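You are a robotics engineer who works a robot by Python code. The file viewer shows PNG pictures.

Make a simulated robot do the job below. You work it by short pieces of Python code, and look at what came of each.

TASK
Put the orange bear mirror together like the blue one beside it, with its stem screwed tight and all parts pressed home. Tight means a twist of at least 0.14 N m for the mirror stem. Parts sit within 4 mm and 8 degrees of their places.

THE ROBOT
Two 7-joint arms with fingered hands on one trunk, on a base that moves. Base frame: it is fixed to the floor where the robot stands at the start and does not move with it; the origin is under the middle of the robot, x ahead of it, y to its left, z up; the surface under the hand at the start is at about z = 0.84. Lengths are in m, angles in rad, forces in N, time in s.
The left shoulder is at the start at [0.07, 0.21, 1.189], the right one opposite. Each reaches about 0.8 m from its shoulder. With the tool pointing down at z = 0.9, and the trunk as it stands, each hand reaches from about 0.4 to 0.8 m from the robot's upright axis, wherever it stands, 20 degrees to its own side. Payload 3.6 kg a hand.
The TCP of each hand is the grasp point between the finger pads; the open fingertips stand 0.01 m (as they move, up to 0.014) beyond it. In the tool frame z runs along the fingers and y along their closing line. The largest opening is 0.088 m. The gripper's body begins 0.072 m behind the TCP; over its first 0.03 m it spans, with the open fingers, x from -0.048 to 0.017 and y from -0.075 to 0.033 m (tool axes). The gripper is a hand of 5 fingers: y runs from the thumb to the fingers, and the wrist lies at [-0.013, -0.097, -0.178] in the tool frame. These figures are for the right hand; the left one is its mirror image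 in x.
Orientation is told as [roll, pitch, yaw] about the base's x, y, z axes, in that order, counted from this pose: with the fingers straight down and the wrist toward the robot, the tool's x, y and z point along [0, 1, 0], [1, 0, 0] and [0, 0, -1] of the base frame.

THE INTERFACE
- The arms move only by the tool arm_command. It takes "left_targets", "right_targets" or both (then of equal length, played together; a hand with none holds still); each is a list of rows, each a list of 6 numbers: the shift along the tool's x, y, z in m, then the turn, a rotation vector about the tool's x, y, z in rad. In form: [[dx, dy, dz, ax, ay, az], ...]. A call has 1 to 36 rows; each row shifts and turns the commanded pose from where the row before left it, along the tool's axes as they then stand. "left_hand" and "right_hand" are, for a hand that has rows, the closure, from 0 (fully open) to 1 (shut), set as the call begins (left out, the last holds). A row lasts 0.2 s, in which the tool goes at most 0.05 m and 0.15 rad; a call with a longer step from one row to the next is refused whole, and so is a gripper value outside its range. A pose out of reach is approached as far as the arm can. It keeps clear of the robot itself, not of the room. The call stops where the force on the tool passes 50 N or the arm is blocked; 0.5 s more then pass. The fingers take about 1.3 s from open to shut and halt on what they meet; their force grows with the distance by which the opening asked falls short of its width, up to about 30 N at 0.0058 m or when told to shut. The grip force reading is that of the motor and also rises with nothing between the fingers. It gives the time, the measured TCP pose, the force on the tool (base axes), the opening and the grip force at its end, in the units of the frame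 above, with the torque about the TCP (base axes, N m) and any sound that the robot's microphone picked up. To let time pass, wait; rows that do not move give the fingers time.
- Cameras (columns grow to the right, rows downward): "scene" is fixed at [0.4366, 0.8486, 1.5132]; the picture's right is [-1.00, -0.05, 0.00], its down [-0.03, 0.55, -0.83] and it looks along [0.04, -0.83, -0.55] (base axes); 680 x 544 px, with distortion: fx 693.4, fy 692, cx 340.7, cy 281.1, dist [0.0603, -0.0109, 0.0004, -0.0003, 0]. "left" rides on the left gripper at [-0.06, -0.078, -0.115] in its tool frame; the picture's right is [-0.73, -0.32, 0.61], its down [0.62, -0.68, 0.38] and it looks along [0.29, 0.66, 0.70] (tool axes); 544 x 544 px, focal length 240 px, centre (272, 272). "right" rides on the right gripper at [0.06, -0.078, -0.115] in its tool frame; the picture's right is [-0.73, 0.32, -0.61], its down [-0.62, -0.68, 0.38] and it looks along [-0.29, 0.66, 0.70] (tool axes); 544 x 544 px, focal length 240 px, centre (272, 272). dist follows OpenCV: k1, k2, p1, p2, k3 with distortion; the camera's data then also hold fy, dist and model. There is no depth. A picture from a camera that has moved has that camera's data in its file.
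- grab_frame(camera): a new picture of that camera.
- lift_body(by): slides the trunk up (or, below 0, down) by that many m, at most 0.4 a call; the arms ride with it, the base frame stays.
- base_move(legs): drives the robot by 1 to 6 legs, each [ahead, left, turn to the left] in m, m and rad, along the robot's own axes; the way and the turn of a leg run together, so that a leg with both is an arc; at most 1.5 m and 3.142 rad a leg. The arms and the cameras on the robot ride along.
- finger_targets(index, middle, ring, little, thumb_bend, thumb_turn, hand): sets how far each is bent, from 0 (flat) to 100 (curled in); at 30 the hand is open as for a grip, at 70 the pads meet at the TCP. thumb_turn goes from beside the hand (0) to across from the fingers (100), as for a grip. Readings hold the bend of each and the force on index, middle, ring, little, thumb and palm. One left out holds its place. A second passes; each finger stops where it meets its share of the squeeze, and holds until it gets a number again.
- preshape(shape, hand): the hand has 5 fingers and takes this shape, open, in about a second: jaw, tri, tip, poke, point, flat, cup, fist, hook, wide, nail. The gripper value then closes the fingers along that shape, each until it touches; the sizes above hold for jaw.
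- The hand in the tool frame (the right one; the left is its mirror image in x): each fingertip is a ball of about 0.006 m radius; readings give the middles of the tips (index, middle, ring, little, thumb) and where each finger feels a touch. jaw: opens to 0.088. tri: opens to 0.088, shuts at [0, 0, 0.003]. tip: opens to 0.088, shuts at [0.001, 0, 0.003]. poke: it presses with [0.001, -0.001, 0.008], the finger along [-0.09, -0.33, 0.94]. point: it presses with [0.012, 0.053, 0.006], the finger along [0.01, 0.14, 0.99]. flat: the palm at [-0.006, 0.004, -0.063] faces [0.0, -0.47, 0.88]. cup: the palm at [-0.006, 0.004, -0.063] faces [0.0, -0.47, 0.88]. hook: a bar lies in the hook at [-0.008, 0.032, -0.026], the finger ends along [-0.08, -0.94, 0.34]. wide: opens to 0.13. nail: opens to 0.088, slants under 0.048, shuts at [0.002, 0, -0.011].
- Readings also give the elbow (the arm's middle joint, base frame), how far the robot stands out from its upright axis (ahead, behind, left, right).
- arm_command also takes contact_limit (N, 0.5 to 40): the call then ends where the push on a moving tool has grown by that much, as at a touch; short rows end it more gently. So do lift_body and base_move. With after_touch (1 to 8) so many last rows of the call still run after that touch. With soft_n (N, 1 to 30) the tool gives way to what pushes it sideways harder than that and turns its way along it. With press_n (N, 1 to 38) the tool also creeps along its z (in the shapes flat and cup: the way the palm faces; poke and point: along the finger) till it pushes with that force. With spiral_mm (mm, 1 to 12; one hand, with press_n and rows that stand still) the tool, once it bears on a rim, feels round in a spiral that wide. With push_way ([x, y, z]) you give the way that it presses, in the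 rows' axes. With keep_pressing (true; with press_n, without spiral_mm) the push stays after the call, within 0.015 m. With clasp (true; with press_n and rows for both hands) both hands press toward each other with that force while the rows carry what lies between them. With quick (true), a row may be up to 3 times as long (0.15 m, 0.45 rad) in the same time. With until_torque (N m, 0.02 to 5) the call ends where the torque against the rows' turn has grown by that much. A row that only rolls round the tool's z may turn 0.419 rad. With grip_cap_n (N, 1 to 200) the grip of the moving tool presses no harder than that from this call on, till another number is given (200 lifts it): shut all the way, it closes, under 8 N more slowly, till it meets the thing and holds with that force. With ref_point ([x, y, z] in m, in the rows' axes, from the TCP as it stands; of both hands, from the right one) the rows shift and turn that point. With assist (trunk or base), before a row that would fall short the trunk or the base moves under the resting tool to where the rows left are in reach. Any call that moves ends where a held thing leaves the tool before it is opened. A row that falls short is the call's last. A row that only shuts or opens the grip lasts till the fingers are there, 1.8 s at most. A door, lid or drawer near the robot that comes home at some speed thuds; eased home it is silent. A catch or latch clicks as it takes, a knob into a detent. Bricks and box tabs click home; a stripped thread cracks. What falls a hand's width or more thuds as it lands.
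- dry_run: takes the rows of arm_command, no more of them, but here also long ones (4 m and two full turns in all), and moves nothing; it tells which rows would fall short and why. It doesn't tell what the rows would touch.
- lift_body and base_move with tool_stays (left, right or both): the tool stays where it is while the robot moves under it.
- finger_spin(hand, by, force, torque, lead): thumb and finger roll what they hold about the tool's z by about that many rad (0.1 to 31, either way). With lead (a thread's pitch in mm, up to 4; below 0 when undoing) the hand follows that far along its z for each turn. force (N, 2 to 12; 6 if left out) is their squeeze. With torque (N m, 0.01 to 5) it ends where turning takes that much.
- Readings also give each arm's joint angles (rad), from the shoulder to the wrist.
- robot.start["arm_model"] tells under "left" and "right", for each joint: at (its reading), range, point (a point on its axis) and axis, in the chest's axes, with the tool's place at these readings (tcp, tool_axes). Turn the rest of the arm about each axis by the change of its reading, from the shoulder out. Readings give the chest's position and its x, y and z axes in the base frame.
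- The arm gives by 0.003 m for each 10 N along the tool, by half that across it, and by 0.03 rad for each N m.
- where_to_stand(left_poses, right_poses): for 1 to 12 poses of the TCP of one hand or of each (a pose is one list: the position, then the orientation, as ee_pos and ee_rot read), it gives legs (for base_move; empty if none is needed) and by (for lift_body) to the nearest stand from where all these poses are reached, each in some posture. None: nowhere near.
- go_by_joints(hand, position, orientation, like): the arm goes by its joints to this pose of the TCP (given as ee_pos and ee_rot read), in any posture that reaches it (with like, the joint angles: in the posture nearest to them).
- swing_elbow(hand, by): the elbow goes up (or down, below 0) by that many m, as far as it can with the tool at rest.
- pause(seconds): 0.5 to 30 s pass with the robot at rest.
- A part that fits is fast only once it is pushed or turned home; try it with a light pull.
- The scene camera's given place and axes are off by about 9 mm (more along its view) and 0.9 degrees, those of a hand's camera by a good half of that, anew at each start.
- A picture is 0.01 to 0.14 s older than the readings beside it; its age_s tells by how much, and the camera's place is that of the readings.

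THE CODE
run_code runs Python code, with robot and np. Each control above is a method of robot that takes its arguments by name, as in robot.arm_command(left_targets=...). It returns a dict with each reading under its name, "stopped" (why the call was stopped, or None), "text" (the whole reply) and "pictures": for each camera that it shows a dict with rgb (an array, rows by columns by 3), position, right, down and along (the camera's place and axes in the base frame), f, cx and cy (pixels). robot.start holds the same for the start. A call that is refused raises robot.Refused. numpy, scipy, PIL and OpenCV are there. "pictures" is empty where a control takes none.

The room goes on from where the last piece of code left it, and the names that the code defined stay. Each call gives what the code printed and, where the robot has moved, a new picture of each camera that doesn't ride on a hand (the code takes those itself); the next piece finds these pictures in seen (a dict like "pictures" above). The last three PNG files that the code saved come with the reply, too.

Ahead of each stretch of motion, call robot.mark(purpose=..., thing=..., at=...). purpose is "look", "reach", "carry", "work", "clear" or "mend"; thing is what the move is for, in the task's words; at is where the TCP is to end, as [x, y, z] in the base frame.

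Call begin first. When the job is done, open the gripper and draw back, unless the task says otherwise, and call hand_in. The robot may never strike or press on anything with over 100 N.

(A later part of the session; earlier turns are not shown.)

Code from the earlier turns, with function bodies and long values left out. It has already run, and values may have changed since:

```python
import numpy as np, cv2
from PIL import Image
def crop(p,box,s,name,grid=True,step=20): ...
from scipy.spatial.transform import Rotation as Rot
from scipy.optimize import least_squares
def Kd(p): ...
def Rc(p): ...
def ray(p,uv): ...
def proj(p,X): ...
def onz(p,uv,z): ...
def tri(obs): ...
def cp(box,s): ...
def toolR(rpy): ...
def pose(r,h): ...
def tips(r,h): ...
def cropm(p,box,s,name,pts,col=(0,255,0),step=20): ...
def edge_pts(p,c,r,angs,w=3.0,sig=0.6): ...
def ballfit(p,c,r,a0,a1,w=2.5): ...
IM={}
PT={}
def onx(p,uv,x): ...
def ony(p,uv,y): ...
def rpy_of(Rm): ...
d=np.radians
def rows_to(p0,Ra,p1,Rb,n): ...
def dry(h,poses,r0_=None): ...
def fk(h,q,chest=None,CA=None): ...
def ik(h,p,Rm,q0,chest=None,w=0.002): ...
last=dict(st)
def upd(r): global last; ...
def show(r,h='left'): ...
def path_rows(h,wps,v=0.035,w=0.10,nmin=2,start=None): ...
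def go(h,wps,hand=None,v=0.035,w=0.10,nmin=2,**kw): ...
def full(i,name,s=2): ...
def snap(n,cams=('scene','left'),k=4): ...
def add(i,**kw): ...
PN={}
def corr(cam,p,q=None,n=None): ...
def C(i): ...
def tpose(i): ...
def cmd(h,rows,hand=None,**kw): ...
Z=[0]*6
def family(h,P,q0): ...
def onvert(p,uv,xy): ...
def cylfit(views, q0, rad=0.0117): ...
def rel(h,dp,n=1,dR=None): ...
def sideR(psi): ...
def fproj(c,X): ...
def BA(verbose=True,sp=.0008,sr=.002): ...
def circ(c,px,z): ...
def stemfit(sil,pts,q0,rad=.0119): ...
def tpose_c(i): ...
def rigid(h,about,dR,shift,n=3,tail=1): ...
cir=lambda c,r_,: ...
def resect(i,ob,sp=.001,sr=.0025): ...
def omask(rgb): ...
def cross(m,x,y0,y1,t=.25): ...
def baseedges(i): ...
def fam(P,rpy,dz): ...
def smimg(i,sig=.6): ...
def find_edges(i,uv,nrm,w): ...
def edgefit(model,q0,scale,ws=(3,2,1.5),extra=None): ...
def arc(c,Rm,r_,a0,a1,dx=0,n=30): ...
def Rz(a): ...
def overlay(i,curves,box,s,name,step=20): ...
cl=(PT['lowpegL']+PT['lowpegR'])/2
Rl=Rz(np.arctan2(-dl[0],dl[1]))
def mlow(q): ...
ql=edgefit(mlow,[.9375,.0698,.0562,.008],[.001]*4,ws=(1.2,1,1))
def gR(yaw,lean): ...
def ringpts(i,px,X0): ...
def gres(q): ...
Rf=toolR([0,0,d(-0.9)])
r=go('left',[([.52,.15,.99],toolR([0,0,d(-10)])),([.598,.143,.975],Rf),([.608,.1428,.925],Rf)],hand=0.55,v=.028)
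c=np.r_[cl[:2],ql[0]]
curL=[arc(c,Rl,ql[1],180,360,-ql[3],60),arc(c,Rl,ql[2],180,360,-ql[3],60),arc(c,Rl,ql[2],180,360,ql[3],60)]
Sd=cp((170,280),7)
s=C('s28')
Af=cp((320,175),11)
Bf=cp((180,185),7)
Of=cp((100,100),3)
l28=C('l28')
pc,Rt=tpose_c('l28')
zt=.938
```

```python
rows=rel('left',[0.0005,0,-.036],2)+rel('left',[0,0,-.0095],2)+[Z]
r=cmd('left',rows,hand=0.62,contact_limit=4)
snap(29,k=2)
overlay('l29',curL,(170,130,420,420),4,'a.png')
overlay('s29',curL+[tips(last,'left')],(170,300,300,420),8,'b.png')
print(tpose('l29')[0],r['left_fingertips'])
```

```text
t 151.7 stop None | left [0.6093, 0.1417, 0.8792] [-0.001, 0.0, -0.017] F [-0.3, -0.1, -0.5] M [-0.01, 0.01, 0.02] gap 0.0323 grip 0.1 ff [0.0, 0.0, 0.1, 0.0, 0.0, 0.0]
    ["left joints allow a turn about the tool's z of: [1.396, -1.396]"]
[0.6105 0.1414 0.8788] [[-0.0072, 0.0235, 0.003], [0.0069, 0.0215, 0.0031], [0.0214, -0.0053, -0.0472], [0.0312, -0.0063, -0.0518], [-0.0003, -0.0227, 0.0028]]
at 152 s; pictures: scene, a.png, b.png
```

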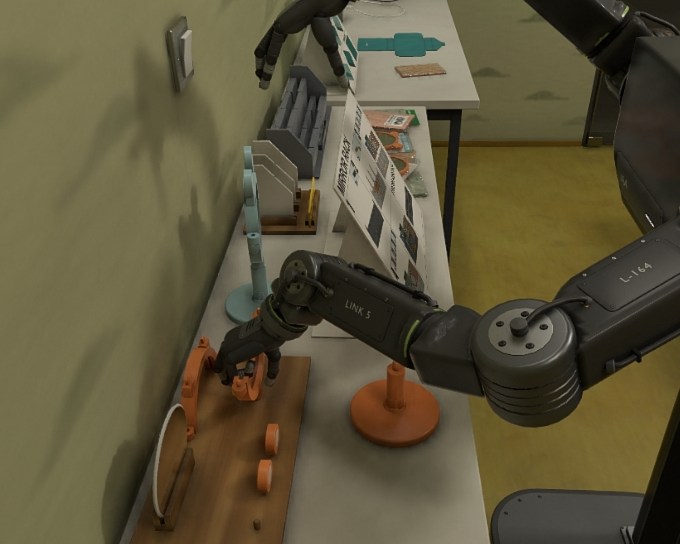

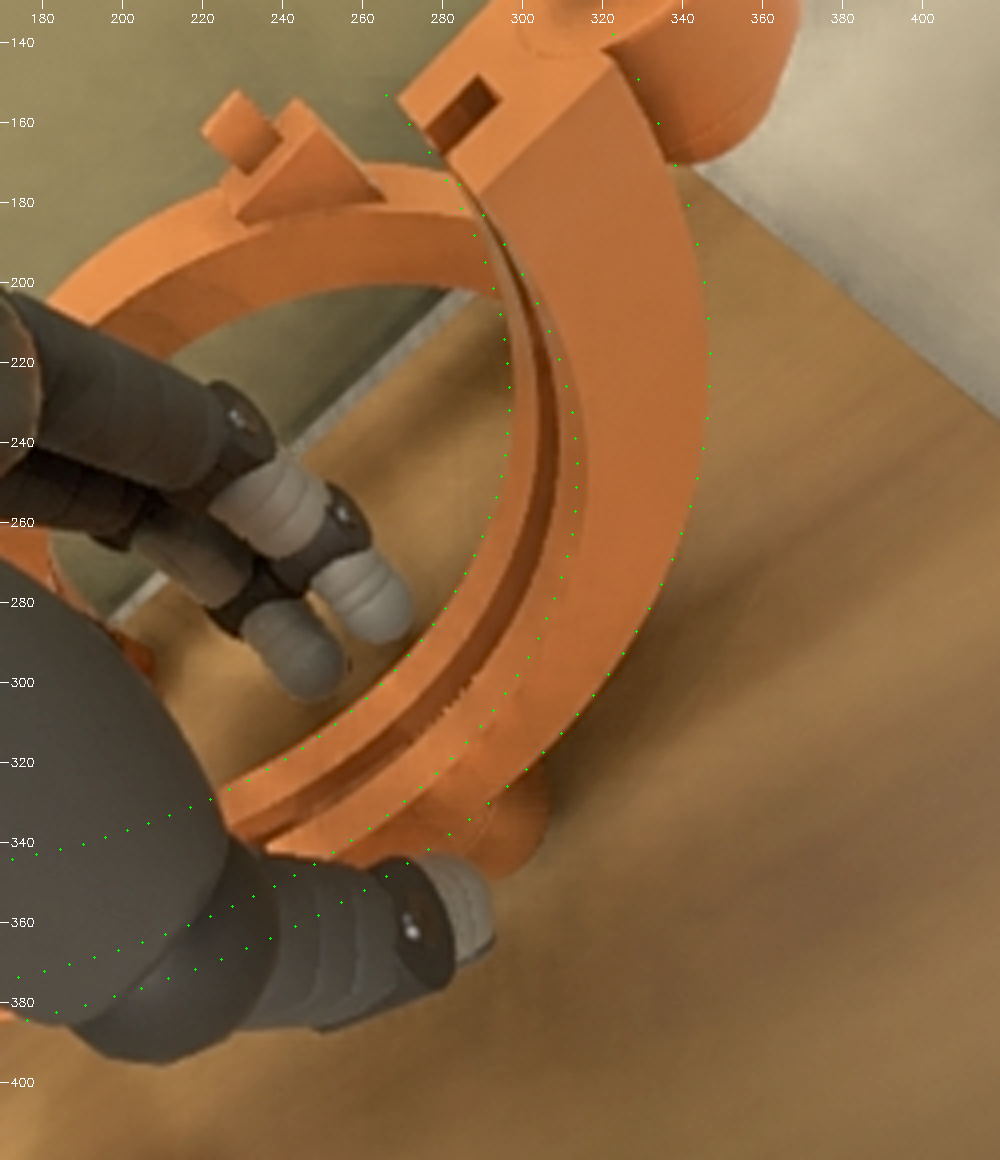

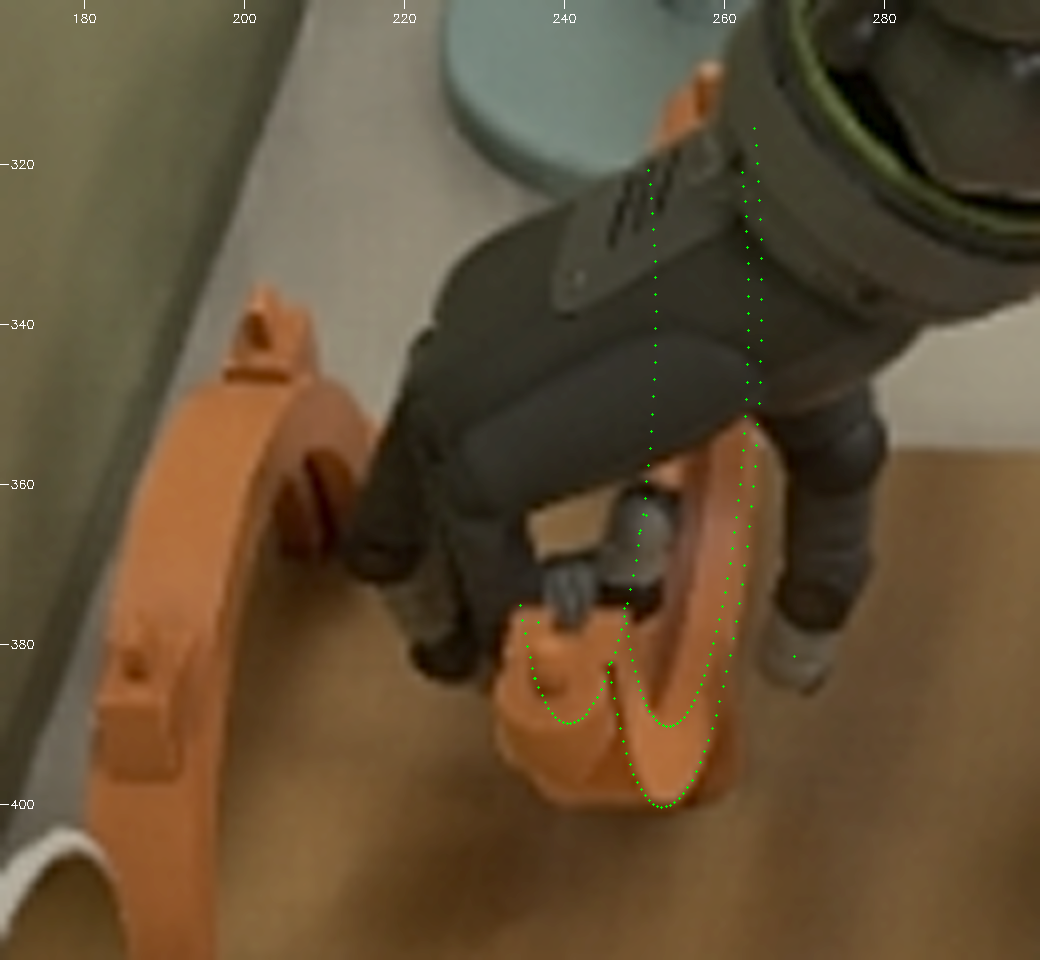

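```python
r=cmd('left',[[0.0005,0,0,0,0,0]]+[Z]*7,hand=1.0,grip_cap_n=16); print(r['left_fingertips'])
snap(30,k=2)
overlay('l30',curL,(170,100,420,400),4,'a.png')
overlay('s30',curL,(200,295,300,420),8,'b.png')
```

```text
t 154.2 stop None | left [0.6094, 0.1419, 0.8792] [-0.001, -0.002, -0.017] F [-1.1, -1.0, 0.2] M [0.03, 0.02, 0.0] gap 0.0116 grip 16.4 ff [7.3, 8.5, 0.0, 0.0, 15.6, 0.1]
    ['left_mean force: [0.4, -0.13, 0.33]', 'left_touch: [[-0.0082, 0.0068, 0.0035], [0.0078, 0.0055, 0.0029], -, -, [0.0005, -0.0111, 0.0014]]', 'right_mean force: [-0.06, -0.25, 0.01]', "left joints allow a turn about the tool's z of: [1.396, -1.396]"]
[[-0.0072, 0.0105, 0.0032], [0.0083, 0.0097, 0.0031], [0.0209, -0.0065, -0.0533], [0.0298, -0.0058, -0.0576], [-0.0003, -0.0145, 0.0021]]
at 154 s; pictures: scene, a.png, b.png
```

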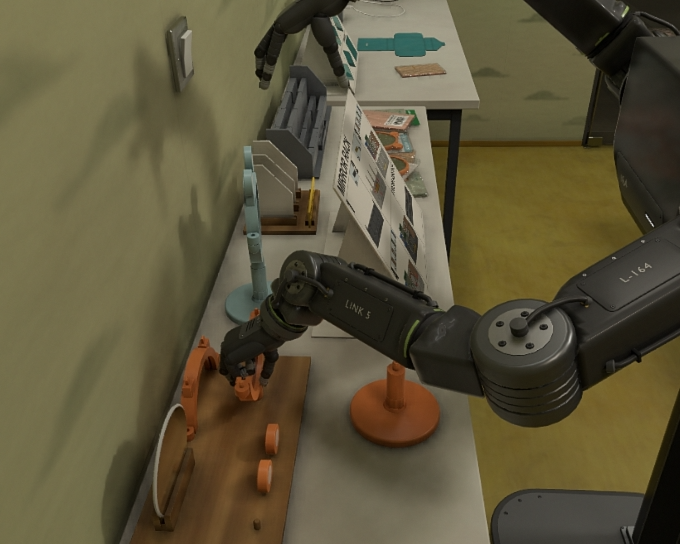

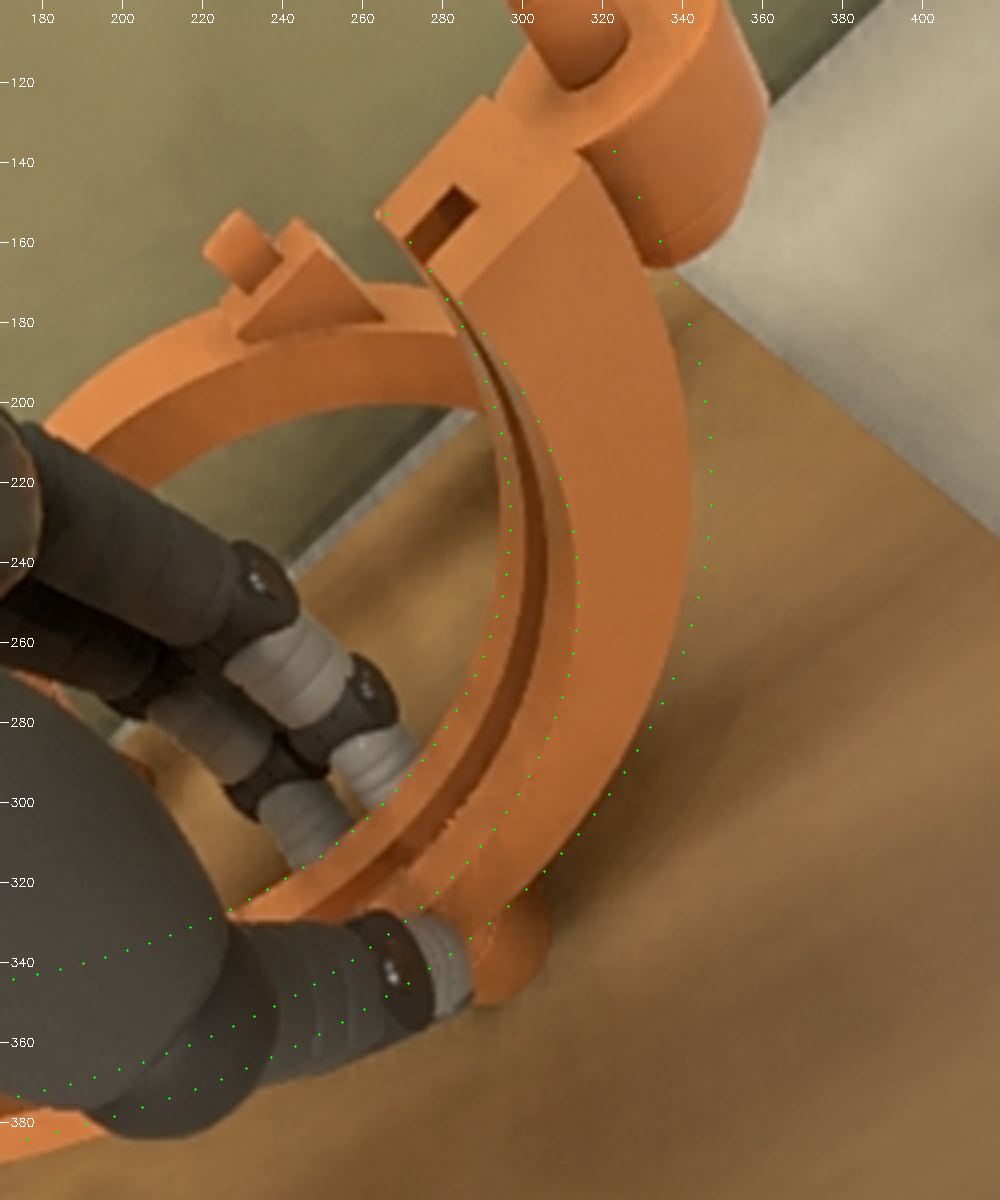

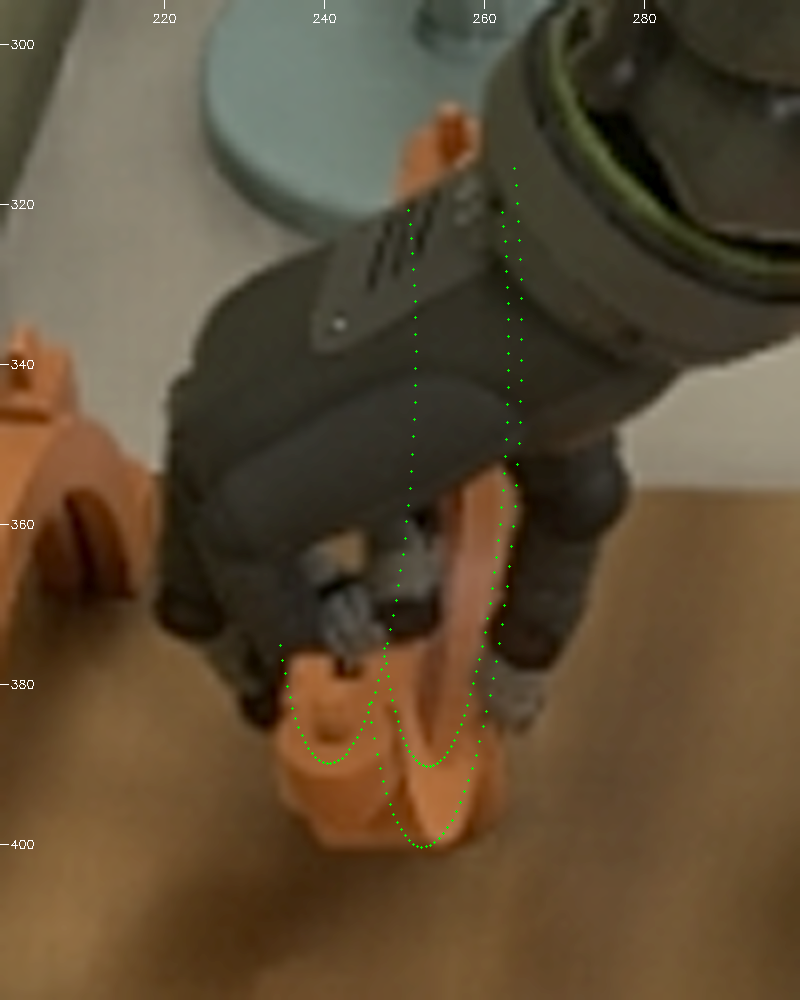

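```python
robot.mark(purpose='carry',thing='lower frame half of the mirror',at=[0.4125,0.1625,0.951])
r=cmd('left',rel('left',[0,0,.024],6),contact_limit=6); print(r['left_fingertips'])
if r['stopped'] is None:
    Rf=toolR([0,0,d(-2.5)])
    r=go('left',[([.60,.143,.955],None),([.52,.152,.99],Rf),([.435,.1605,.988],Rf),([.4145,.1625,.975],Rf)],v=.025); print(r['left_fingertips'],r['left_joint angles'],r['left_elbow'])
snap(31); pp=proj(C('l31'),np.array(list(PT.values())))
cropm(IM['l31'][1],(100,60,480,440),3,'a.png',pp)
crop(IM['s31'][1],(340,240,450,420),7,'b.png',step=10)
```

```text
t 156.1 stop None | left [0.6096, 0.1426, 0.9044] [-0.001, -0.002, -0.017] F [-0.2, -0.3, -0.7] M [0.05, -0.04, 0.01] gap 0.0109 grip 16.2 ff [5.4, 11.1, 0.1, 0.1, 16.0, 0.0]
    ['left_touch: [[-0.0075, 0.0066, 0.0018], [0.0042, 0.0057, 0.0031], -, -, [0.0001, -0.0124, 0.0019]]', "left joints allow a turn about the tool's z of: [1.571, -1.396]"]
[[-0.0064, 0.0092, 0.0018], [0.0041, 0.0091, 0.0026], [0.0209, -0.0037, -0.0548], [0.0311, -0.0047, -0.059], [-0.0007, -0.0159, 0.0021]]
t 159.0 stop None | left [0.4139, 0.1642, 0.9746] [0.001, -0.001, -0.041] F [0.5, -0.3, -0.8] M [0.03, 0.01, 0.0] gap 0.0114 grip 16.3 ff [6.0, 9.7, 0.0, 0.0, 16.0, 0.1]
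    ['left_touch: [[-0.0067, 0.0076, 0.0032], [0.0082, 0.0052, 0.003], -, -, [0.0006, -0.0115, 0.0021]]', "left joints allow a turn about the tool's z of: [2.793, -1.92]"]
[[-0.0067, 0.0097, 0.0026], [0.0077, 0.0087, 0.0034], [0.0209, -0.0037, -0.0548], [0.0311, -0.0047, -0.059], [-0.0009, -0.0161, 0.0032]] [1.689, 0.998, -1.84, 2.353, 0.841, -1.283, 1.463] [0.2237, 0.4542, 1.205]
at 159 s; pictures: scene, a.png, b.png
```

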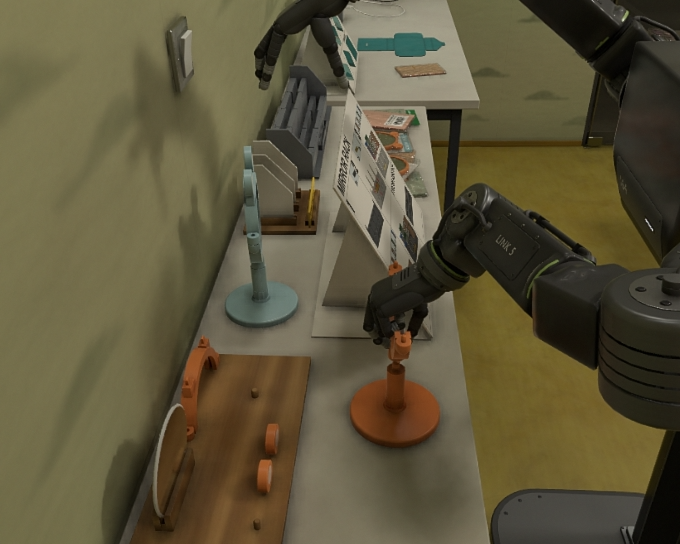

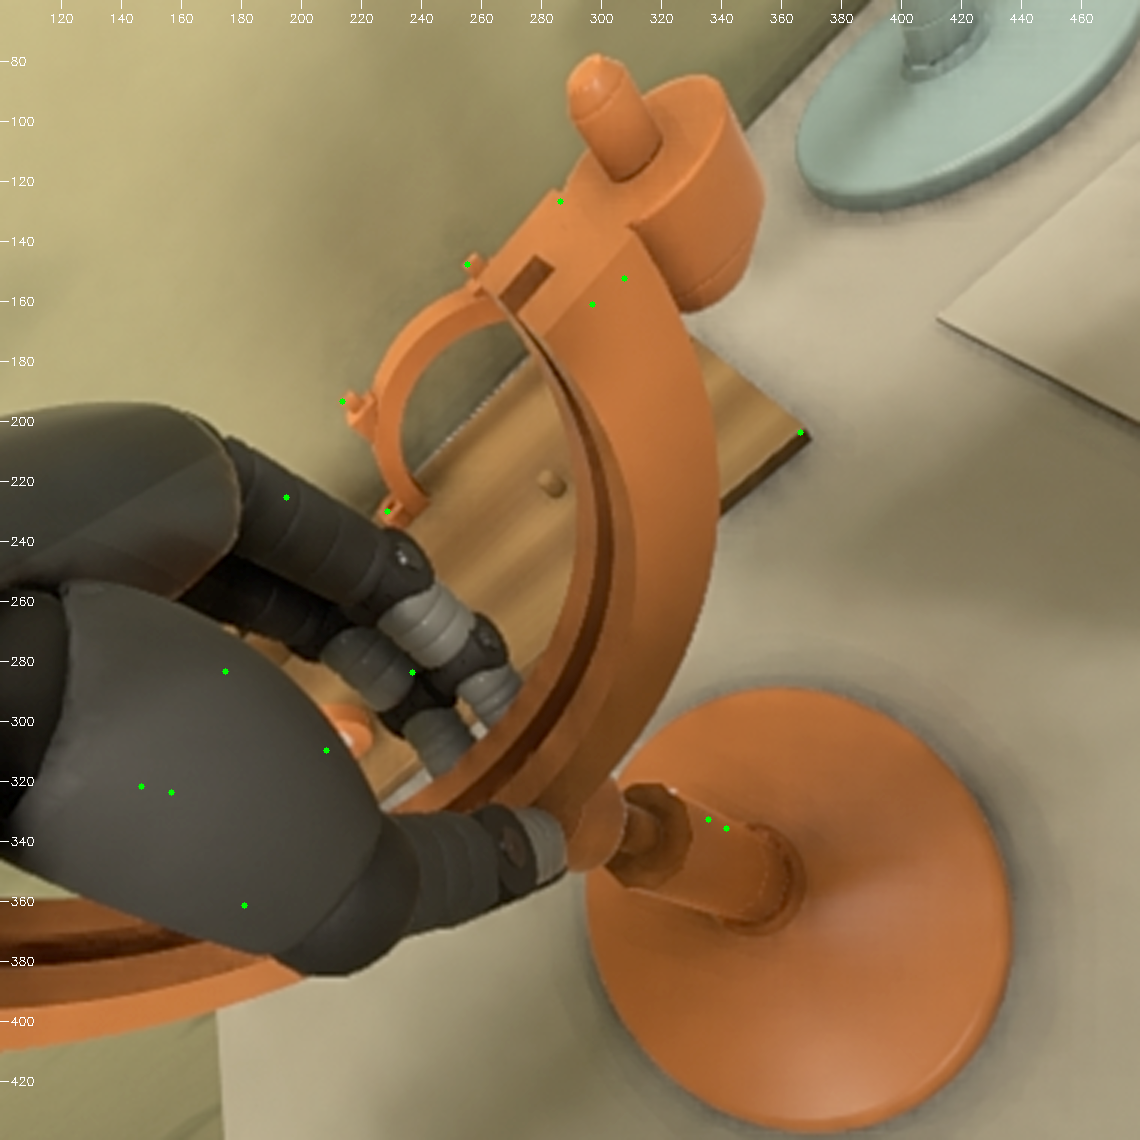

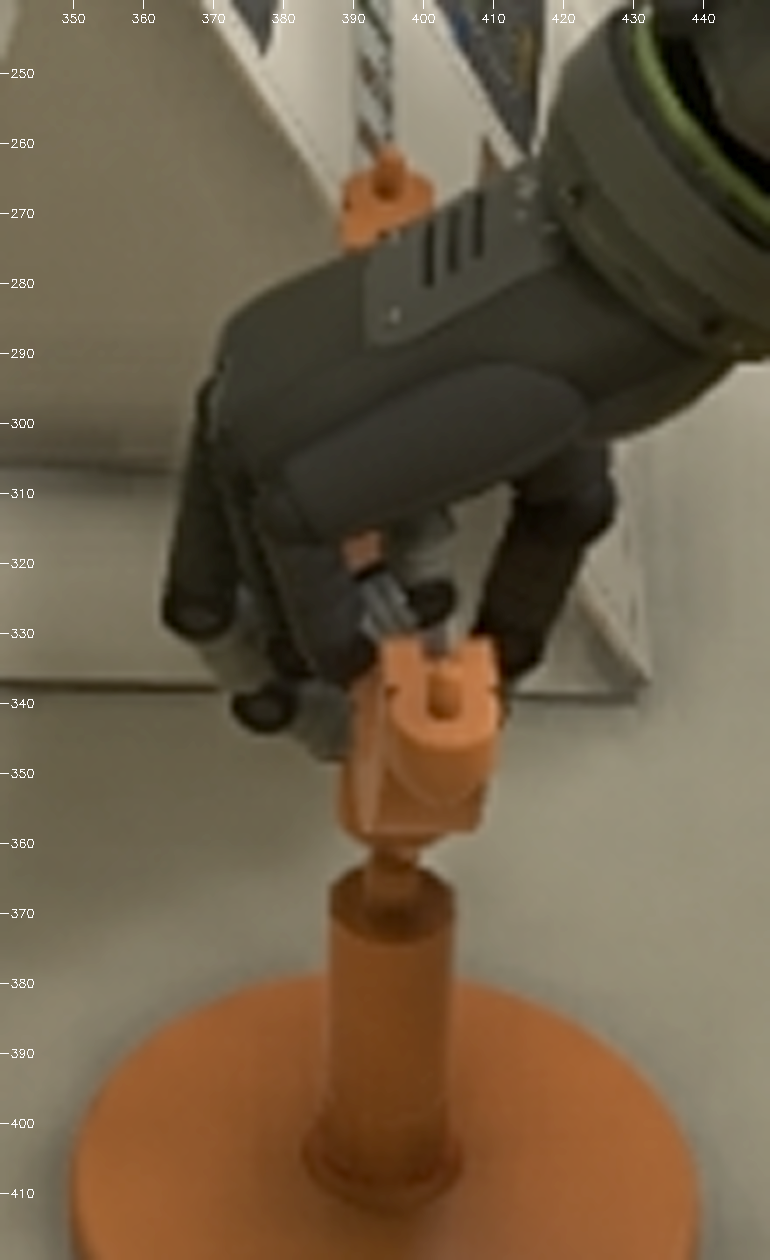

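```python
crop(IM['l31'][1],(240,65,370,195),8,'a.png',step=10)
crop(IM['l31'][1],(270,295,380,385),10,'b.png',step=10)
a=crop(IM['s31'][1],(375,320,425,380),14,'c.png',step=10); b=crop(IM['s31'][1],(375,250,425,280),14,'c.png',step=10); Image.fromarray(np.vstack([a,b])).save('c.png')
```

```text
at 159 s; pictures: a.png, b.png, c.png
```

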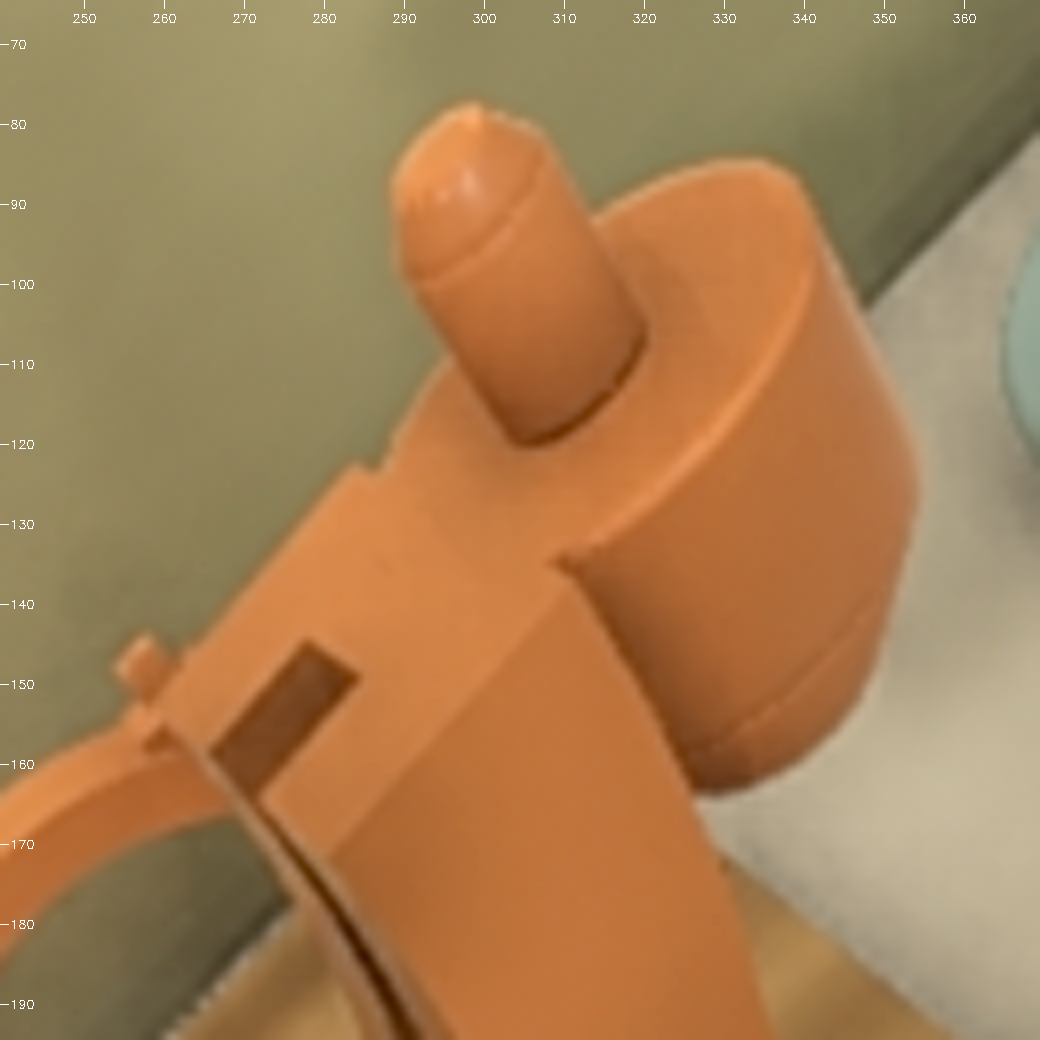

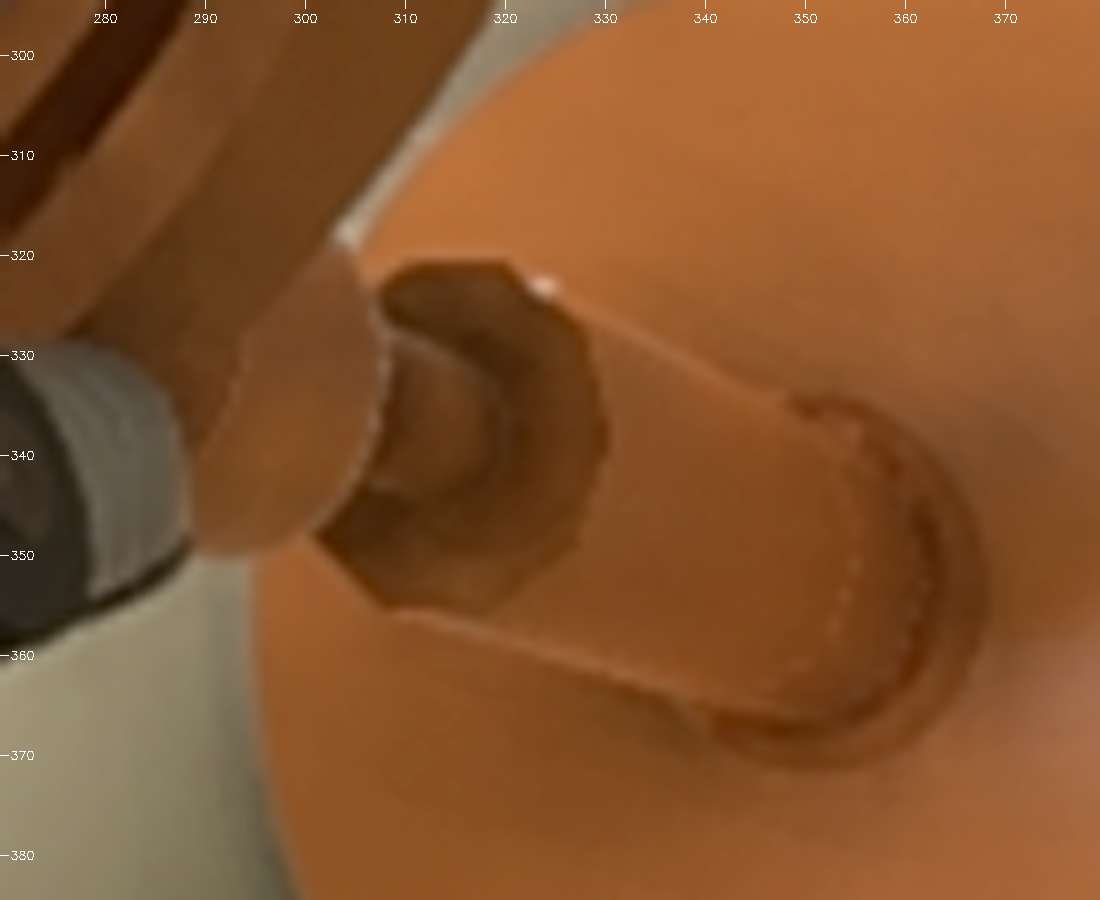

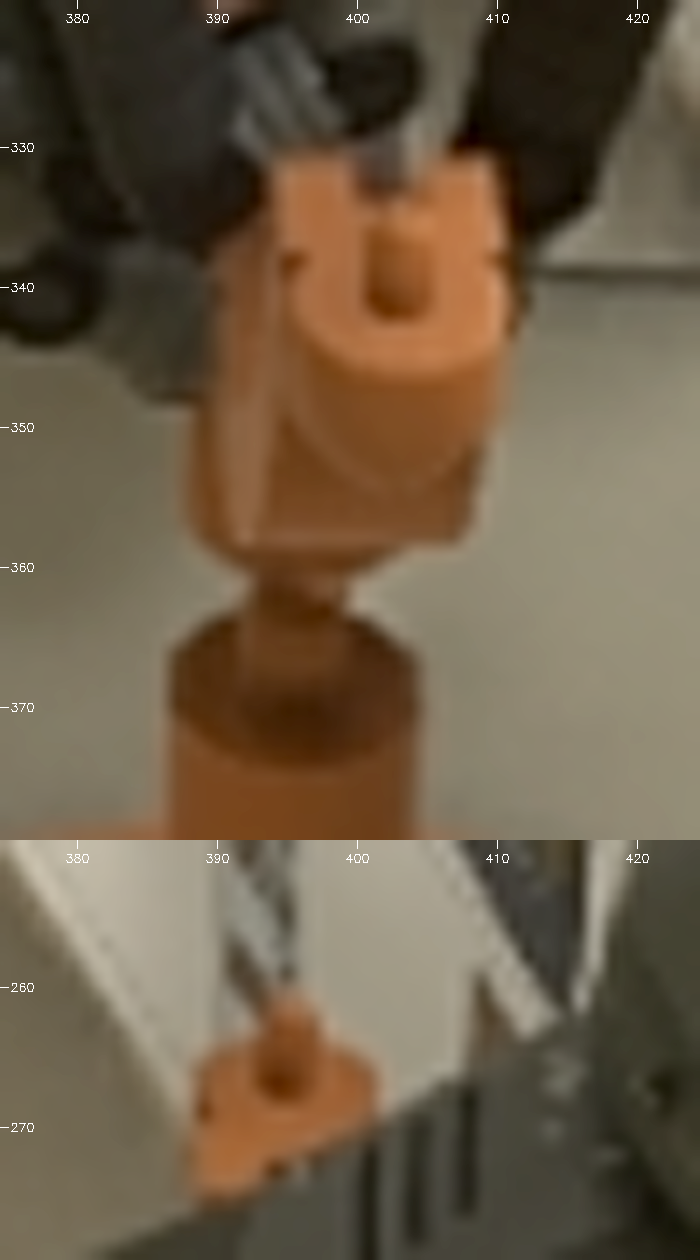

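```python
def curve_dist(c,P,uv):
    U=fproj(c,P); a,b=U[:-1],U[1:]; dd=b-a; out=[]
    for u_ in np.atleast_2d(uv):
        t=np.clip(((u_-a)*dd).sum(1)/(dd*dd).sum(1),0,1); q=a+t[:,None]*dd; j=np.argmin(((q-u_)**2).sum(1))
        out.append((dd[j,0]*(u_[1]-a[j,1])-dd[j,1]*(u_[0]-a[j,0]))/np.linalg.norm(dd[j]))
    return np.array(out)
def hcirc(c,r_,n=73):
    t=np.linspace(0,2*np.pi,n); return np.array(c)+r_*np.stack([np.cos(t),np.sin(t),0*t],1)
def xf(q,P): return q[:3]+np.asarray(P)@Rot.from_rotvec(q[3:6]).as_matrix().T
LF=dict(pegR=(0,-.0756,.009),pegL=(0,.0756,.009),inB=(.0089,-.0575,0),inF=(-.0089,-.0575,0),outF=(-.0089,-.0695,0),outB=(.0089,-.0695,0),
        grbB=(.0025,-.063,0),grbF=(-.0025,-.063,0),grB=(.0025,-.0575,0),grF=(-.0025,-.0575,0))
for k in list(LF):
    if not k.startswith('peg'): LF['L'+k]=(LF[k][0],-LF[k][1],0)
I3=np.eye(3)
def joint(hi,si,static,bodies,x0,extra=None,sp=.001,sr=.0025,verbose=True):
    """bodies: function(x)->list of (cam 'h'/'s', kind 'p'/'c', 3D, px, weight)"""
    cs=C(si)
    def res(x):
        ch=corr(*IM[hi],n=x[:6]); o=[x[:3]/sp,x[3:6]/sr]
        o+=[(fproj(ch,PT[k])-uv)/.4 for k,uv in static.items()]
        for cam,kind,P,px,w in bodies(x[6:]):
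            c=ch if cam=='h' else cs
            o.append(np.ravel(fproj(c,P)-np.array(px))*w/.4 if kind=='p' else curve_dist(c,P,np.array(px))*w/.4)
        if extra: o.append(np.array(extra(x[6:])))
        res.parts=o
        return np.concatenate(o)
    f=least_squares(res,np.r_[np.zeros(6),x0],x_scale=.001,loss='soft_l1',f_scale=1.5); res(f.x); PN[hi]=f.x[:6]
    if verbose: print('cam',f.x[:6],'\nres',[np.round(p_*.4,1).tolist() for p_ in res.parts[2:]])
    try: sd=np.sqrt(np.diag(np.linalg.inv(f.jac.T@f.jac)))[6:]; print('sd',sd)
    except Exception: pass
    return f.x[6:]
Ag=cp((240,65),8);Bg=cp((270,295),10);Cg=cp((375,320),14);Dg=cp((375,190),14);Og=cp((100,60),3)
def bod(x):
    q=x[:6]; S_=np.array([x[6],x[7],x[8]])
    o=[('h','p',xf(q,LF[k]),Ag(*uv),1) for k,uv in dict(pegR=(437,148),outB=(355,463),outF=(572,582),inF=(330,862),grbB=(309,640),grbF=(359,678),grB=(210,753),grF=(262,798),inB=(157,706)).items()]
    o+=[('s','p',xf(q,LF[k]),uv,1) for k,uv in dict(pegR=Dg(290,1003),pegL=Cg(400,205),LinB=Cg(272,153),LinF=Cg(497,152)).items()]
    o+=[('h','c',xf(q,arc([0,0,0],I3,.0695,180,360,-.0089,90)),[Og(*u_) for u_ in[(700,360),(718,470),(707,590),(665,700),(625,762),(150,1013),(20,1049),(280,987)]],1)]
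    o+=[('h','c',xf(q,hcirc([0,0,-.088],x[9])),[Bg(*u_) for u_ in[(375,305),(388,370),(372,460),(320,525),(250,555)]],1)]
    o+=[('s','c',xf(q,hcirc([0,0,-.088],x[9])),[Cg(*u_) for u_ in[(188,510),(230,560),(300,578),(380,562)]],.7)]
    o+=[('h','c',hcirc(S_,.0121),[Bg(*u_) for u_ in[(410,272),(505,262),(580,325),(610,432),(578,545),(490,608),(388,606),(317,536)]],1)]
    o+=[('s','c',hcirc(S_,.0119),[Cg(*u_) for u_ in[(168,690),(421,690),(295,768),(215,622),(380,625)]],1)]
    o+=[('h','c',hcirc([x[6],x[7],.8628-.004],.0158),[Bg(*u_) for u_ in[(830,395),(940,465),(990,590),(940,720),(820,772)]],.3)]
    return o
x=joint('l31','s31',dict(boardFR=Og(802,428),earpegR=Ag(133,652),earpegL=Og(346,398),upholeL=Og(390,510)),bod,[.413,.164,1.033,0,0,0,.4125,.1625,.9218,.0105],extra=lambda x:[(x[8]-.9218)/.0007])
print(x,'deg',np.degrees(x[3:6]),'boss bottom',xf(x[:6],[0,0,-.088]),'\ntool',tpose_c('l31')[0],last['left_ee_pos'])
```

```text
cam [-0.0002  0.0004  0.     -0.0029 -0.0027  0.0003] 
res [[0.5, 0.3], [-0.1, 0.5], [-0.3, 0.1], [-0.2, -0.6], [0.5, -0.0], [0.4, 0.2], [0.4, -0.3], [-0.5, -0.5], [-0.2, 0.2], [0.3, 0.2], [-0.0, 0.3], [-0.5, -0.1], [-0.3, -0.0], [0.1, -0.1], [0.1, 0.1], [0.1, 0.0], [-0.5, 0.0], [-0.6, 0.4, 0.4, -0.3, -0.8, 3.9, -0.9, 0.4], [-0.3, -0.1, 0.3, 0.1, -0.0], [0.2, 0.0, -0.1, -0.2], [-0.3, 0.4, -0.1, -0.1, 0.2, -0.2, 0.1, 0.1], [0.1, -0.1, -0.2, -0.1, 0.1], [0.0, -0.1, 0.1, 0.1, 0.0], [0.2]]
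sd [0.0002 0.0004 0.0004 0.0022 0.0033 0.0027 0.0002 0.0004 0.0004 0.0002]
[ 0.4114  0.1654  1.0336 -0.0166 -0.0079  0.0457  0.4125  0.162   0.9221  0.0105] deg [-0.9539 -0.4532  2.6197] boss bottom [0.4121 0.164  0.9457] 
tool [0.4139 0.1633 0.9754] [0.4139, 0.1642, 0.9746]
at 159 s; pictures: none, as the robot has not moved
```

```python
qf=x[:6]; bb=xf(qf,[0,0,-.088]); STEM=np.array([.4125,.1621,.9221])
dR=(Rot.from_rotvec([0,0,d(-1)])*Rot.from_rotvec(qf[3:6]).inv()).as_rotvec()
p,Rm=pose(last,'left'); R2=Rot.from_rotvec(dR).as_matrix()@Rm
rows=rigid('left',bb,dR,[STEM[0]-bb[0],STEM[1]-bb[1],-.005],2,1)+[[*(R2.T@[0,0,-.002]),0,0,0]]*11
r=cmd('left',rows,contact_limit=4); print(r['left_fingertips'])
snap(32)
a=crop(IM['l31'][1],(230,65,400,385),3,'a.png');b=crop(IM['l32'][1],(230,65,400,385),3,'a.png');Image.fromarray(np.hstack([a,b])).save('a.png')
crop(IM['s32'][1],(370,260,425,415),8,'c.png',step=10); print(tpose('l32')[0])
```

```text
t 162.6 stop stopped in row 14 (left hand): the force on the tool changed by as much as was asked; the commanded pose now lies on the row's line, as far along as the tool got | left [0.4158, 0.1589, 0.9513] [0.016, 0.011, -0.105] F [0.4, -1.7, 2.2] M [-0.02, 0.0, 0.02] gap 0.0119 grip 16.1 ff [6.7, 10.1, 0.0, 0.1, 16.4, 0.1]
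    ['left_touch: [[-0.0066, 0.0069, 0.0032], [0.0112, 0.0055, 0.0027], -, -, [0.0005, -0.0126, 0.0017]]', "left joints allow a turn about the tool's z of: [2.967, -1.92]", 'heard: snap', "stopped in row 14 (left hand): the force on the tool changed by as much as was asked; the commanded pose now lies on the row's line, as far along as the tool got"]
[[-0.0058, 0.01, 0.0034], [0.0126, 0.0072, 0.0026], [0.0209, -0.0037, -0.0548], [0.0311, -0.0047, -0.059], [0.0014, -0.0159, 0.0027]]
[0.4147 0.1592 0.9513]
at 163 s; pictures: scene, a.png, c.png
```

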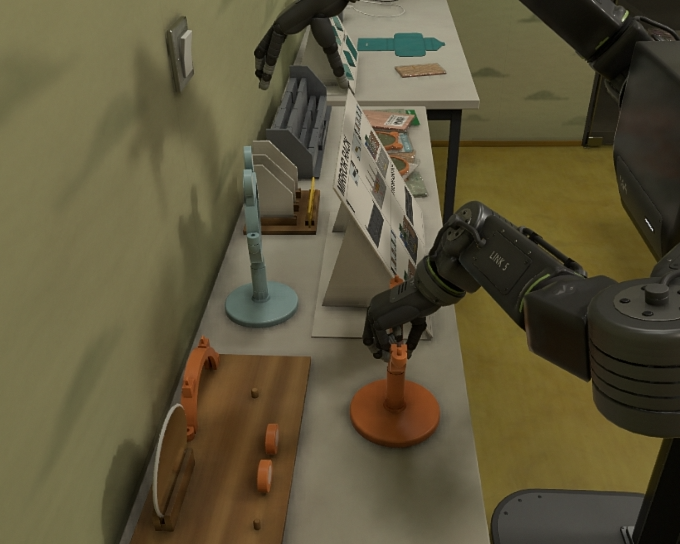

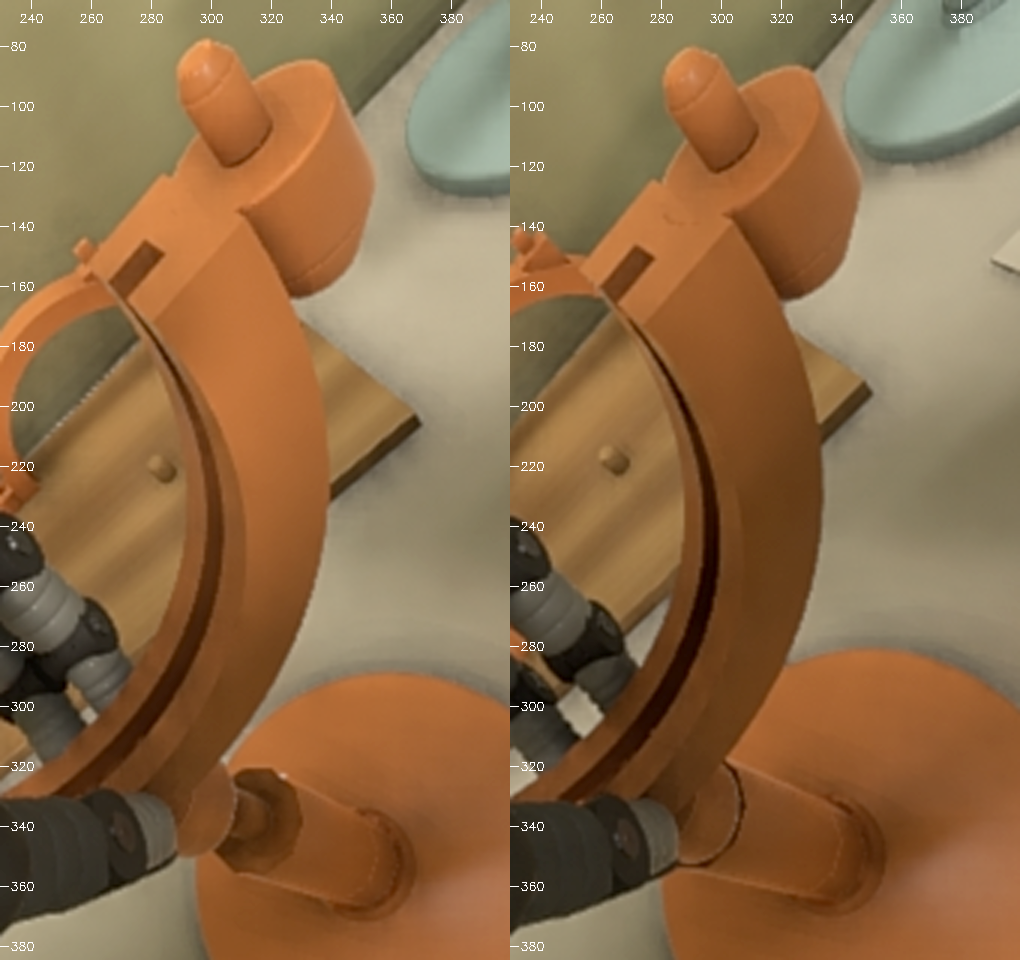

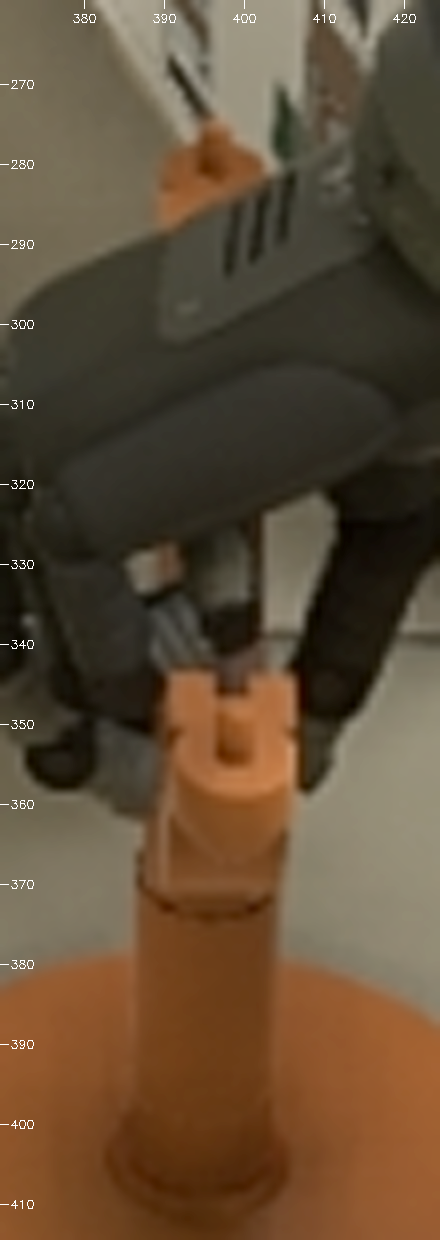

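```python
robot.mark(purpose='work',thing='lower frame half of the mirror',at=[0.415,0.16,0.95])
r=cmd('left',[Z]*5,press_n=9)
r=cmd('left',[[0,0,-.0008,0,0,0]]*5+[Z,Z]); print(r['left_fingertips'])
snap(33)
a=crop(IM['l32'][1],(270,300,350,370),7,'a.png');b=crop(IM['l33'][1],(270,300,350,370),7,'a.png');Image.fromarray(np.hstack([a,b])).save('a.png')
a=crop(IM['s32'][1],(375,335,415,415),10,'c.png',step=10);b=crop(IM['s33'][1],(375,335,415,415),10,'c.png',step=10);Image.fromarray(np.hstack([a,b])).save('c.png')
```

```text
t 163.7 stop None | left [0.4155, 0.1597, 0.9506] [0.016, 0.009, -0.103] F [0.3, -2.3, 9.1] M [-0.03, 0.06, 0.06] gap 0.0123 grip 16.1 ff [7.9, 10.4, 0.0, 0.0, 17.3, 0.0]
    ['left_mean force: [0.78, -1.9, 5.91]', 'left_touch: [[-0.0066, 0.0062, 0.0029], [0.0111, 0.0037, 0.0017], -, -, [0.0027, -0.0133, 0.0019]]', 'right_mean force: [0.18, 0.15, -0.04]', "left joints allow a turn about the tool's z of: [2.793, -1.92]"]
t 165.2 stop None | left [0.4155, 0.1596, 0.9525] [0.016, 0.011, -0.103] F [0.5, -1.5, 0.6] M [-0.02, 0.01, 0.07] gap 0.0112 grip 15.6 ff [7.3, 9.6, 0.0, 0.1, 15.8, 0.1]
    ['left_mean force: [1.68, -2.08, 1.13]', 'left_touch: [[-0.0069, 0.0055, 0.0029], [0.0115, 0.0037, 0.0035], -, -, [0.0034, -0.0135, 0.003]]', 'right_mean force: [-0.23, 0.26, -0.35]', "left joints allow a turn about the tool's z of: [2.793, -1.92]"]
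[[-0.0058, 0.01, 0.0034], [0.0126, 0.0083, 0.0028], [0.0209, -0.0037, -0.0548], [0.0311, -0.0047, -0.059], [0.0027, -0.0164, 0.0032]]
at 165 s; pictures: scene, a.png, c.png
```

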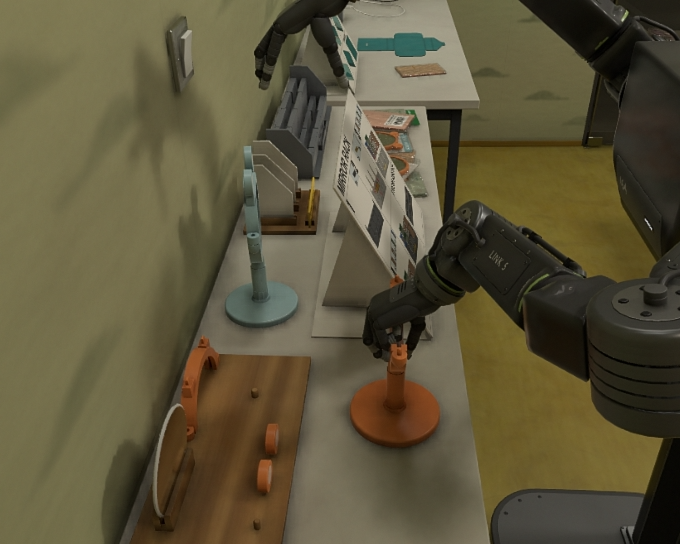

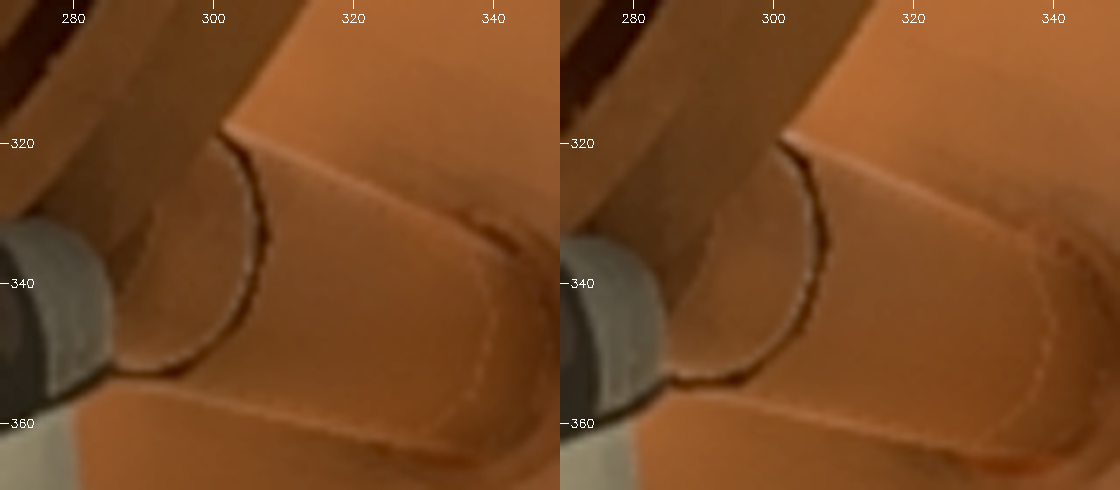

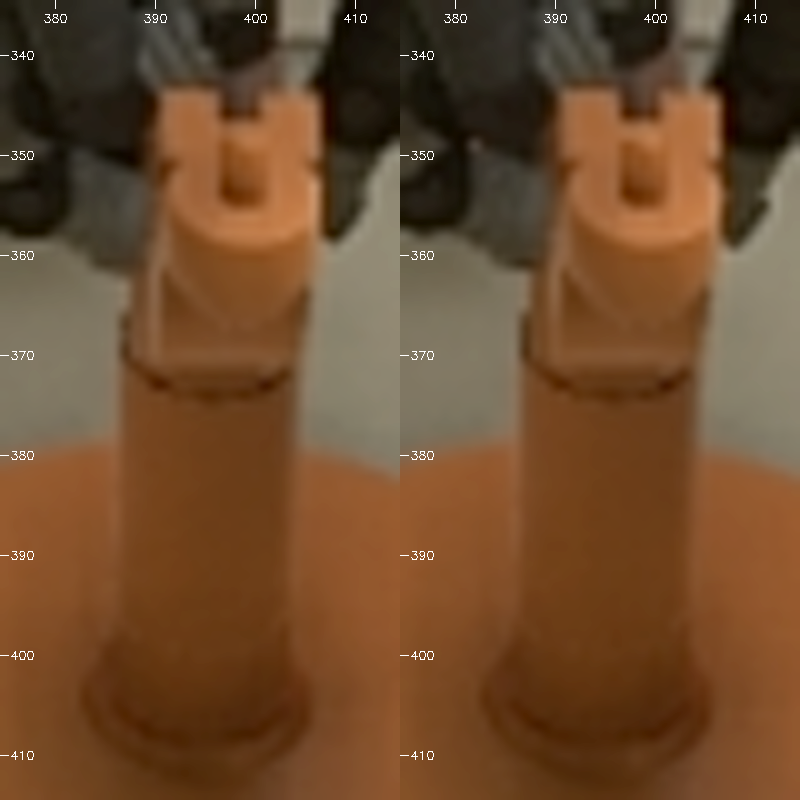

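```python
a=crop(IM['l10'][1],(494,190,544,290),8,'a.png',step=10)
b=crop(IM['s0'][1],(150,5,210,105),8,'a.png',step=10)
Image.fromarray(np.hstack([a,b])).save('a.png')
crop(IM['l0'][1],(270,300,400,400),8,'b.png',step=10)
crop(IM['l7'][1],(230,380,420,544),6,'c.png',step=10)
```

```text
at 165 s; pictures: a.png, b.png, c.png
```

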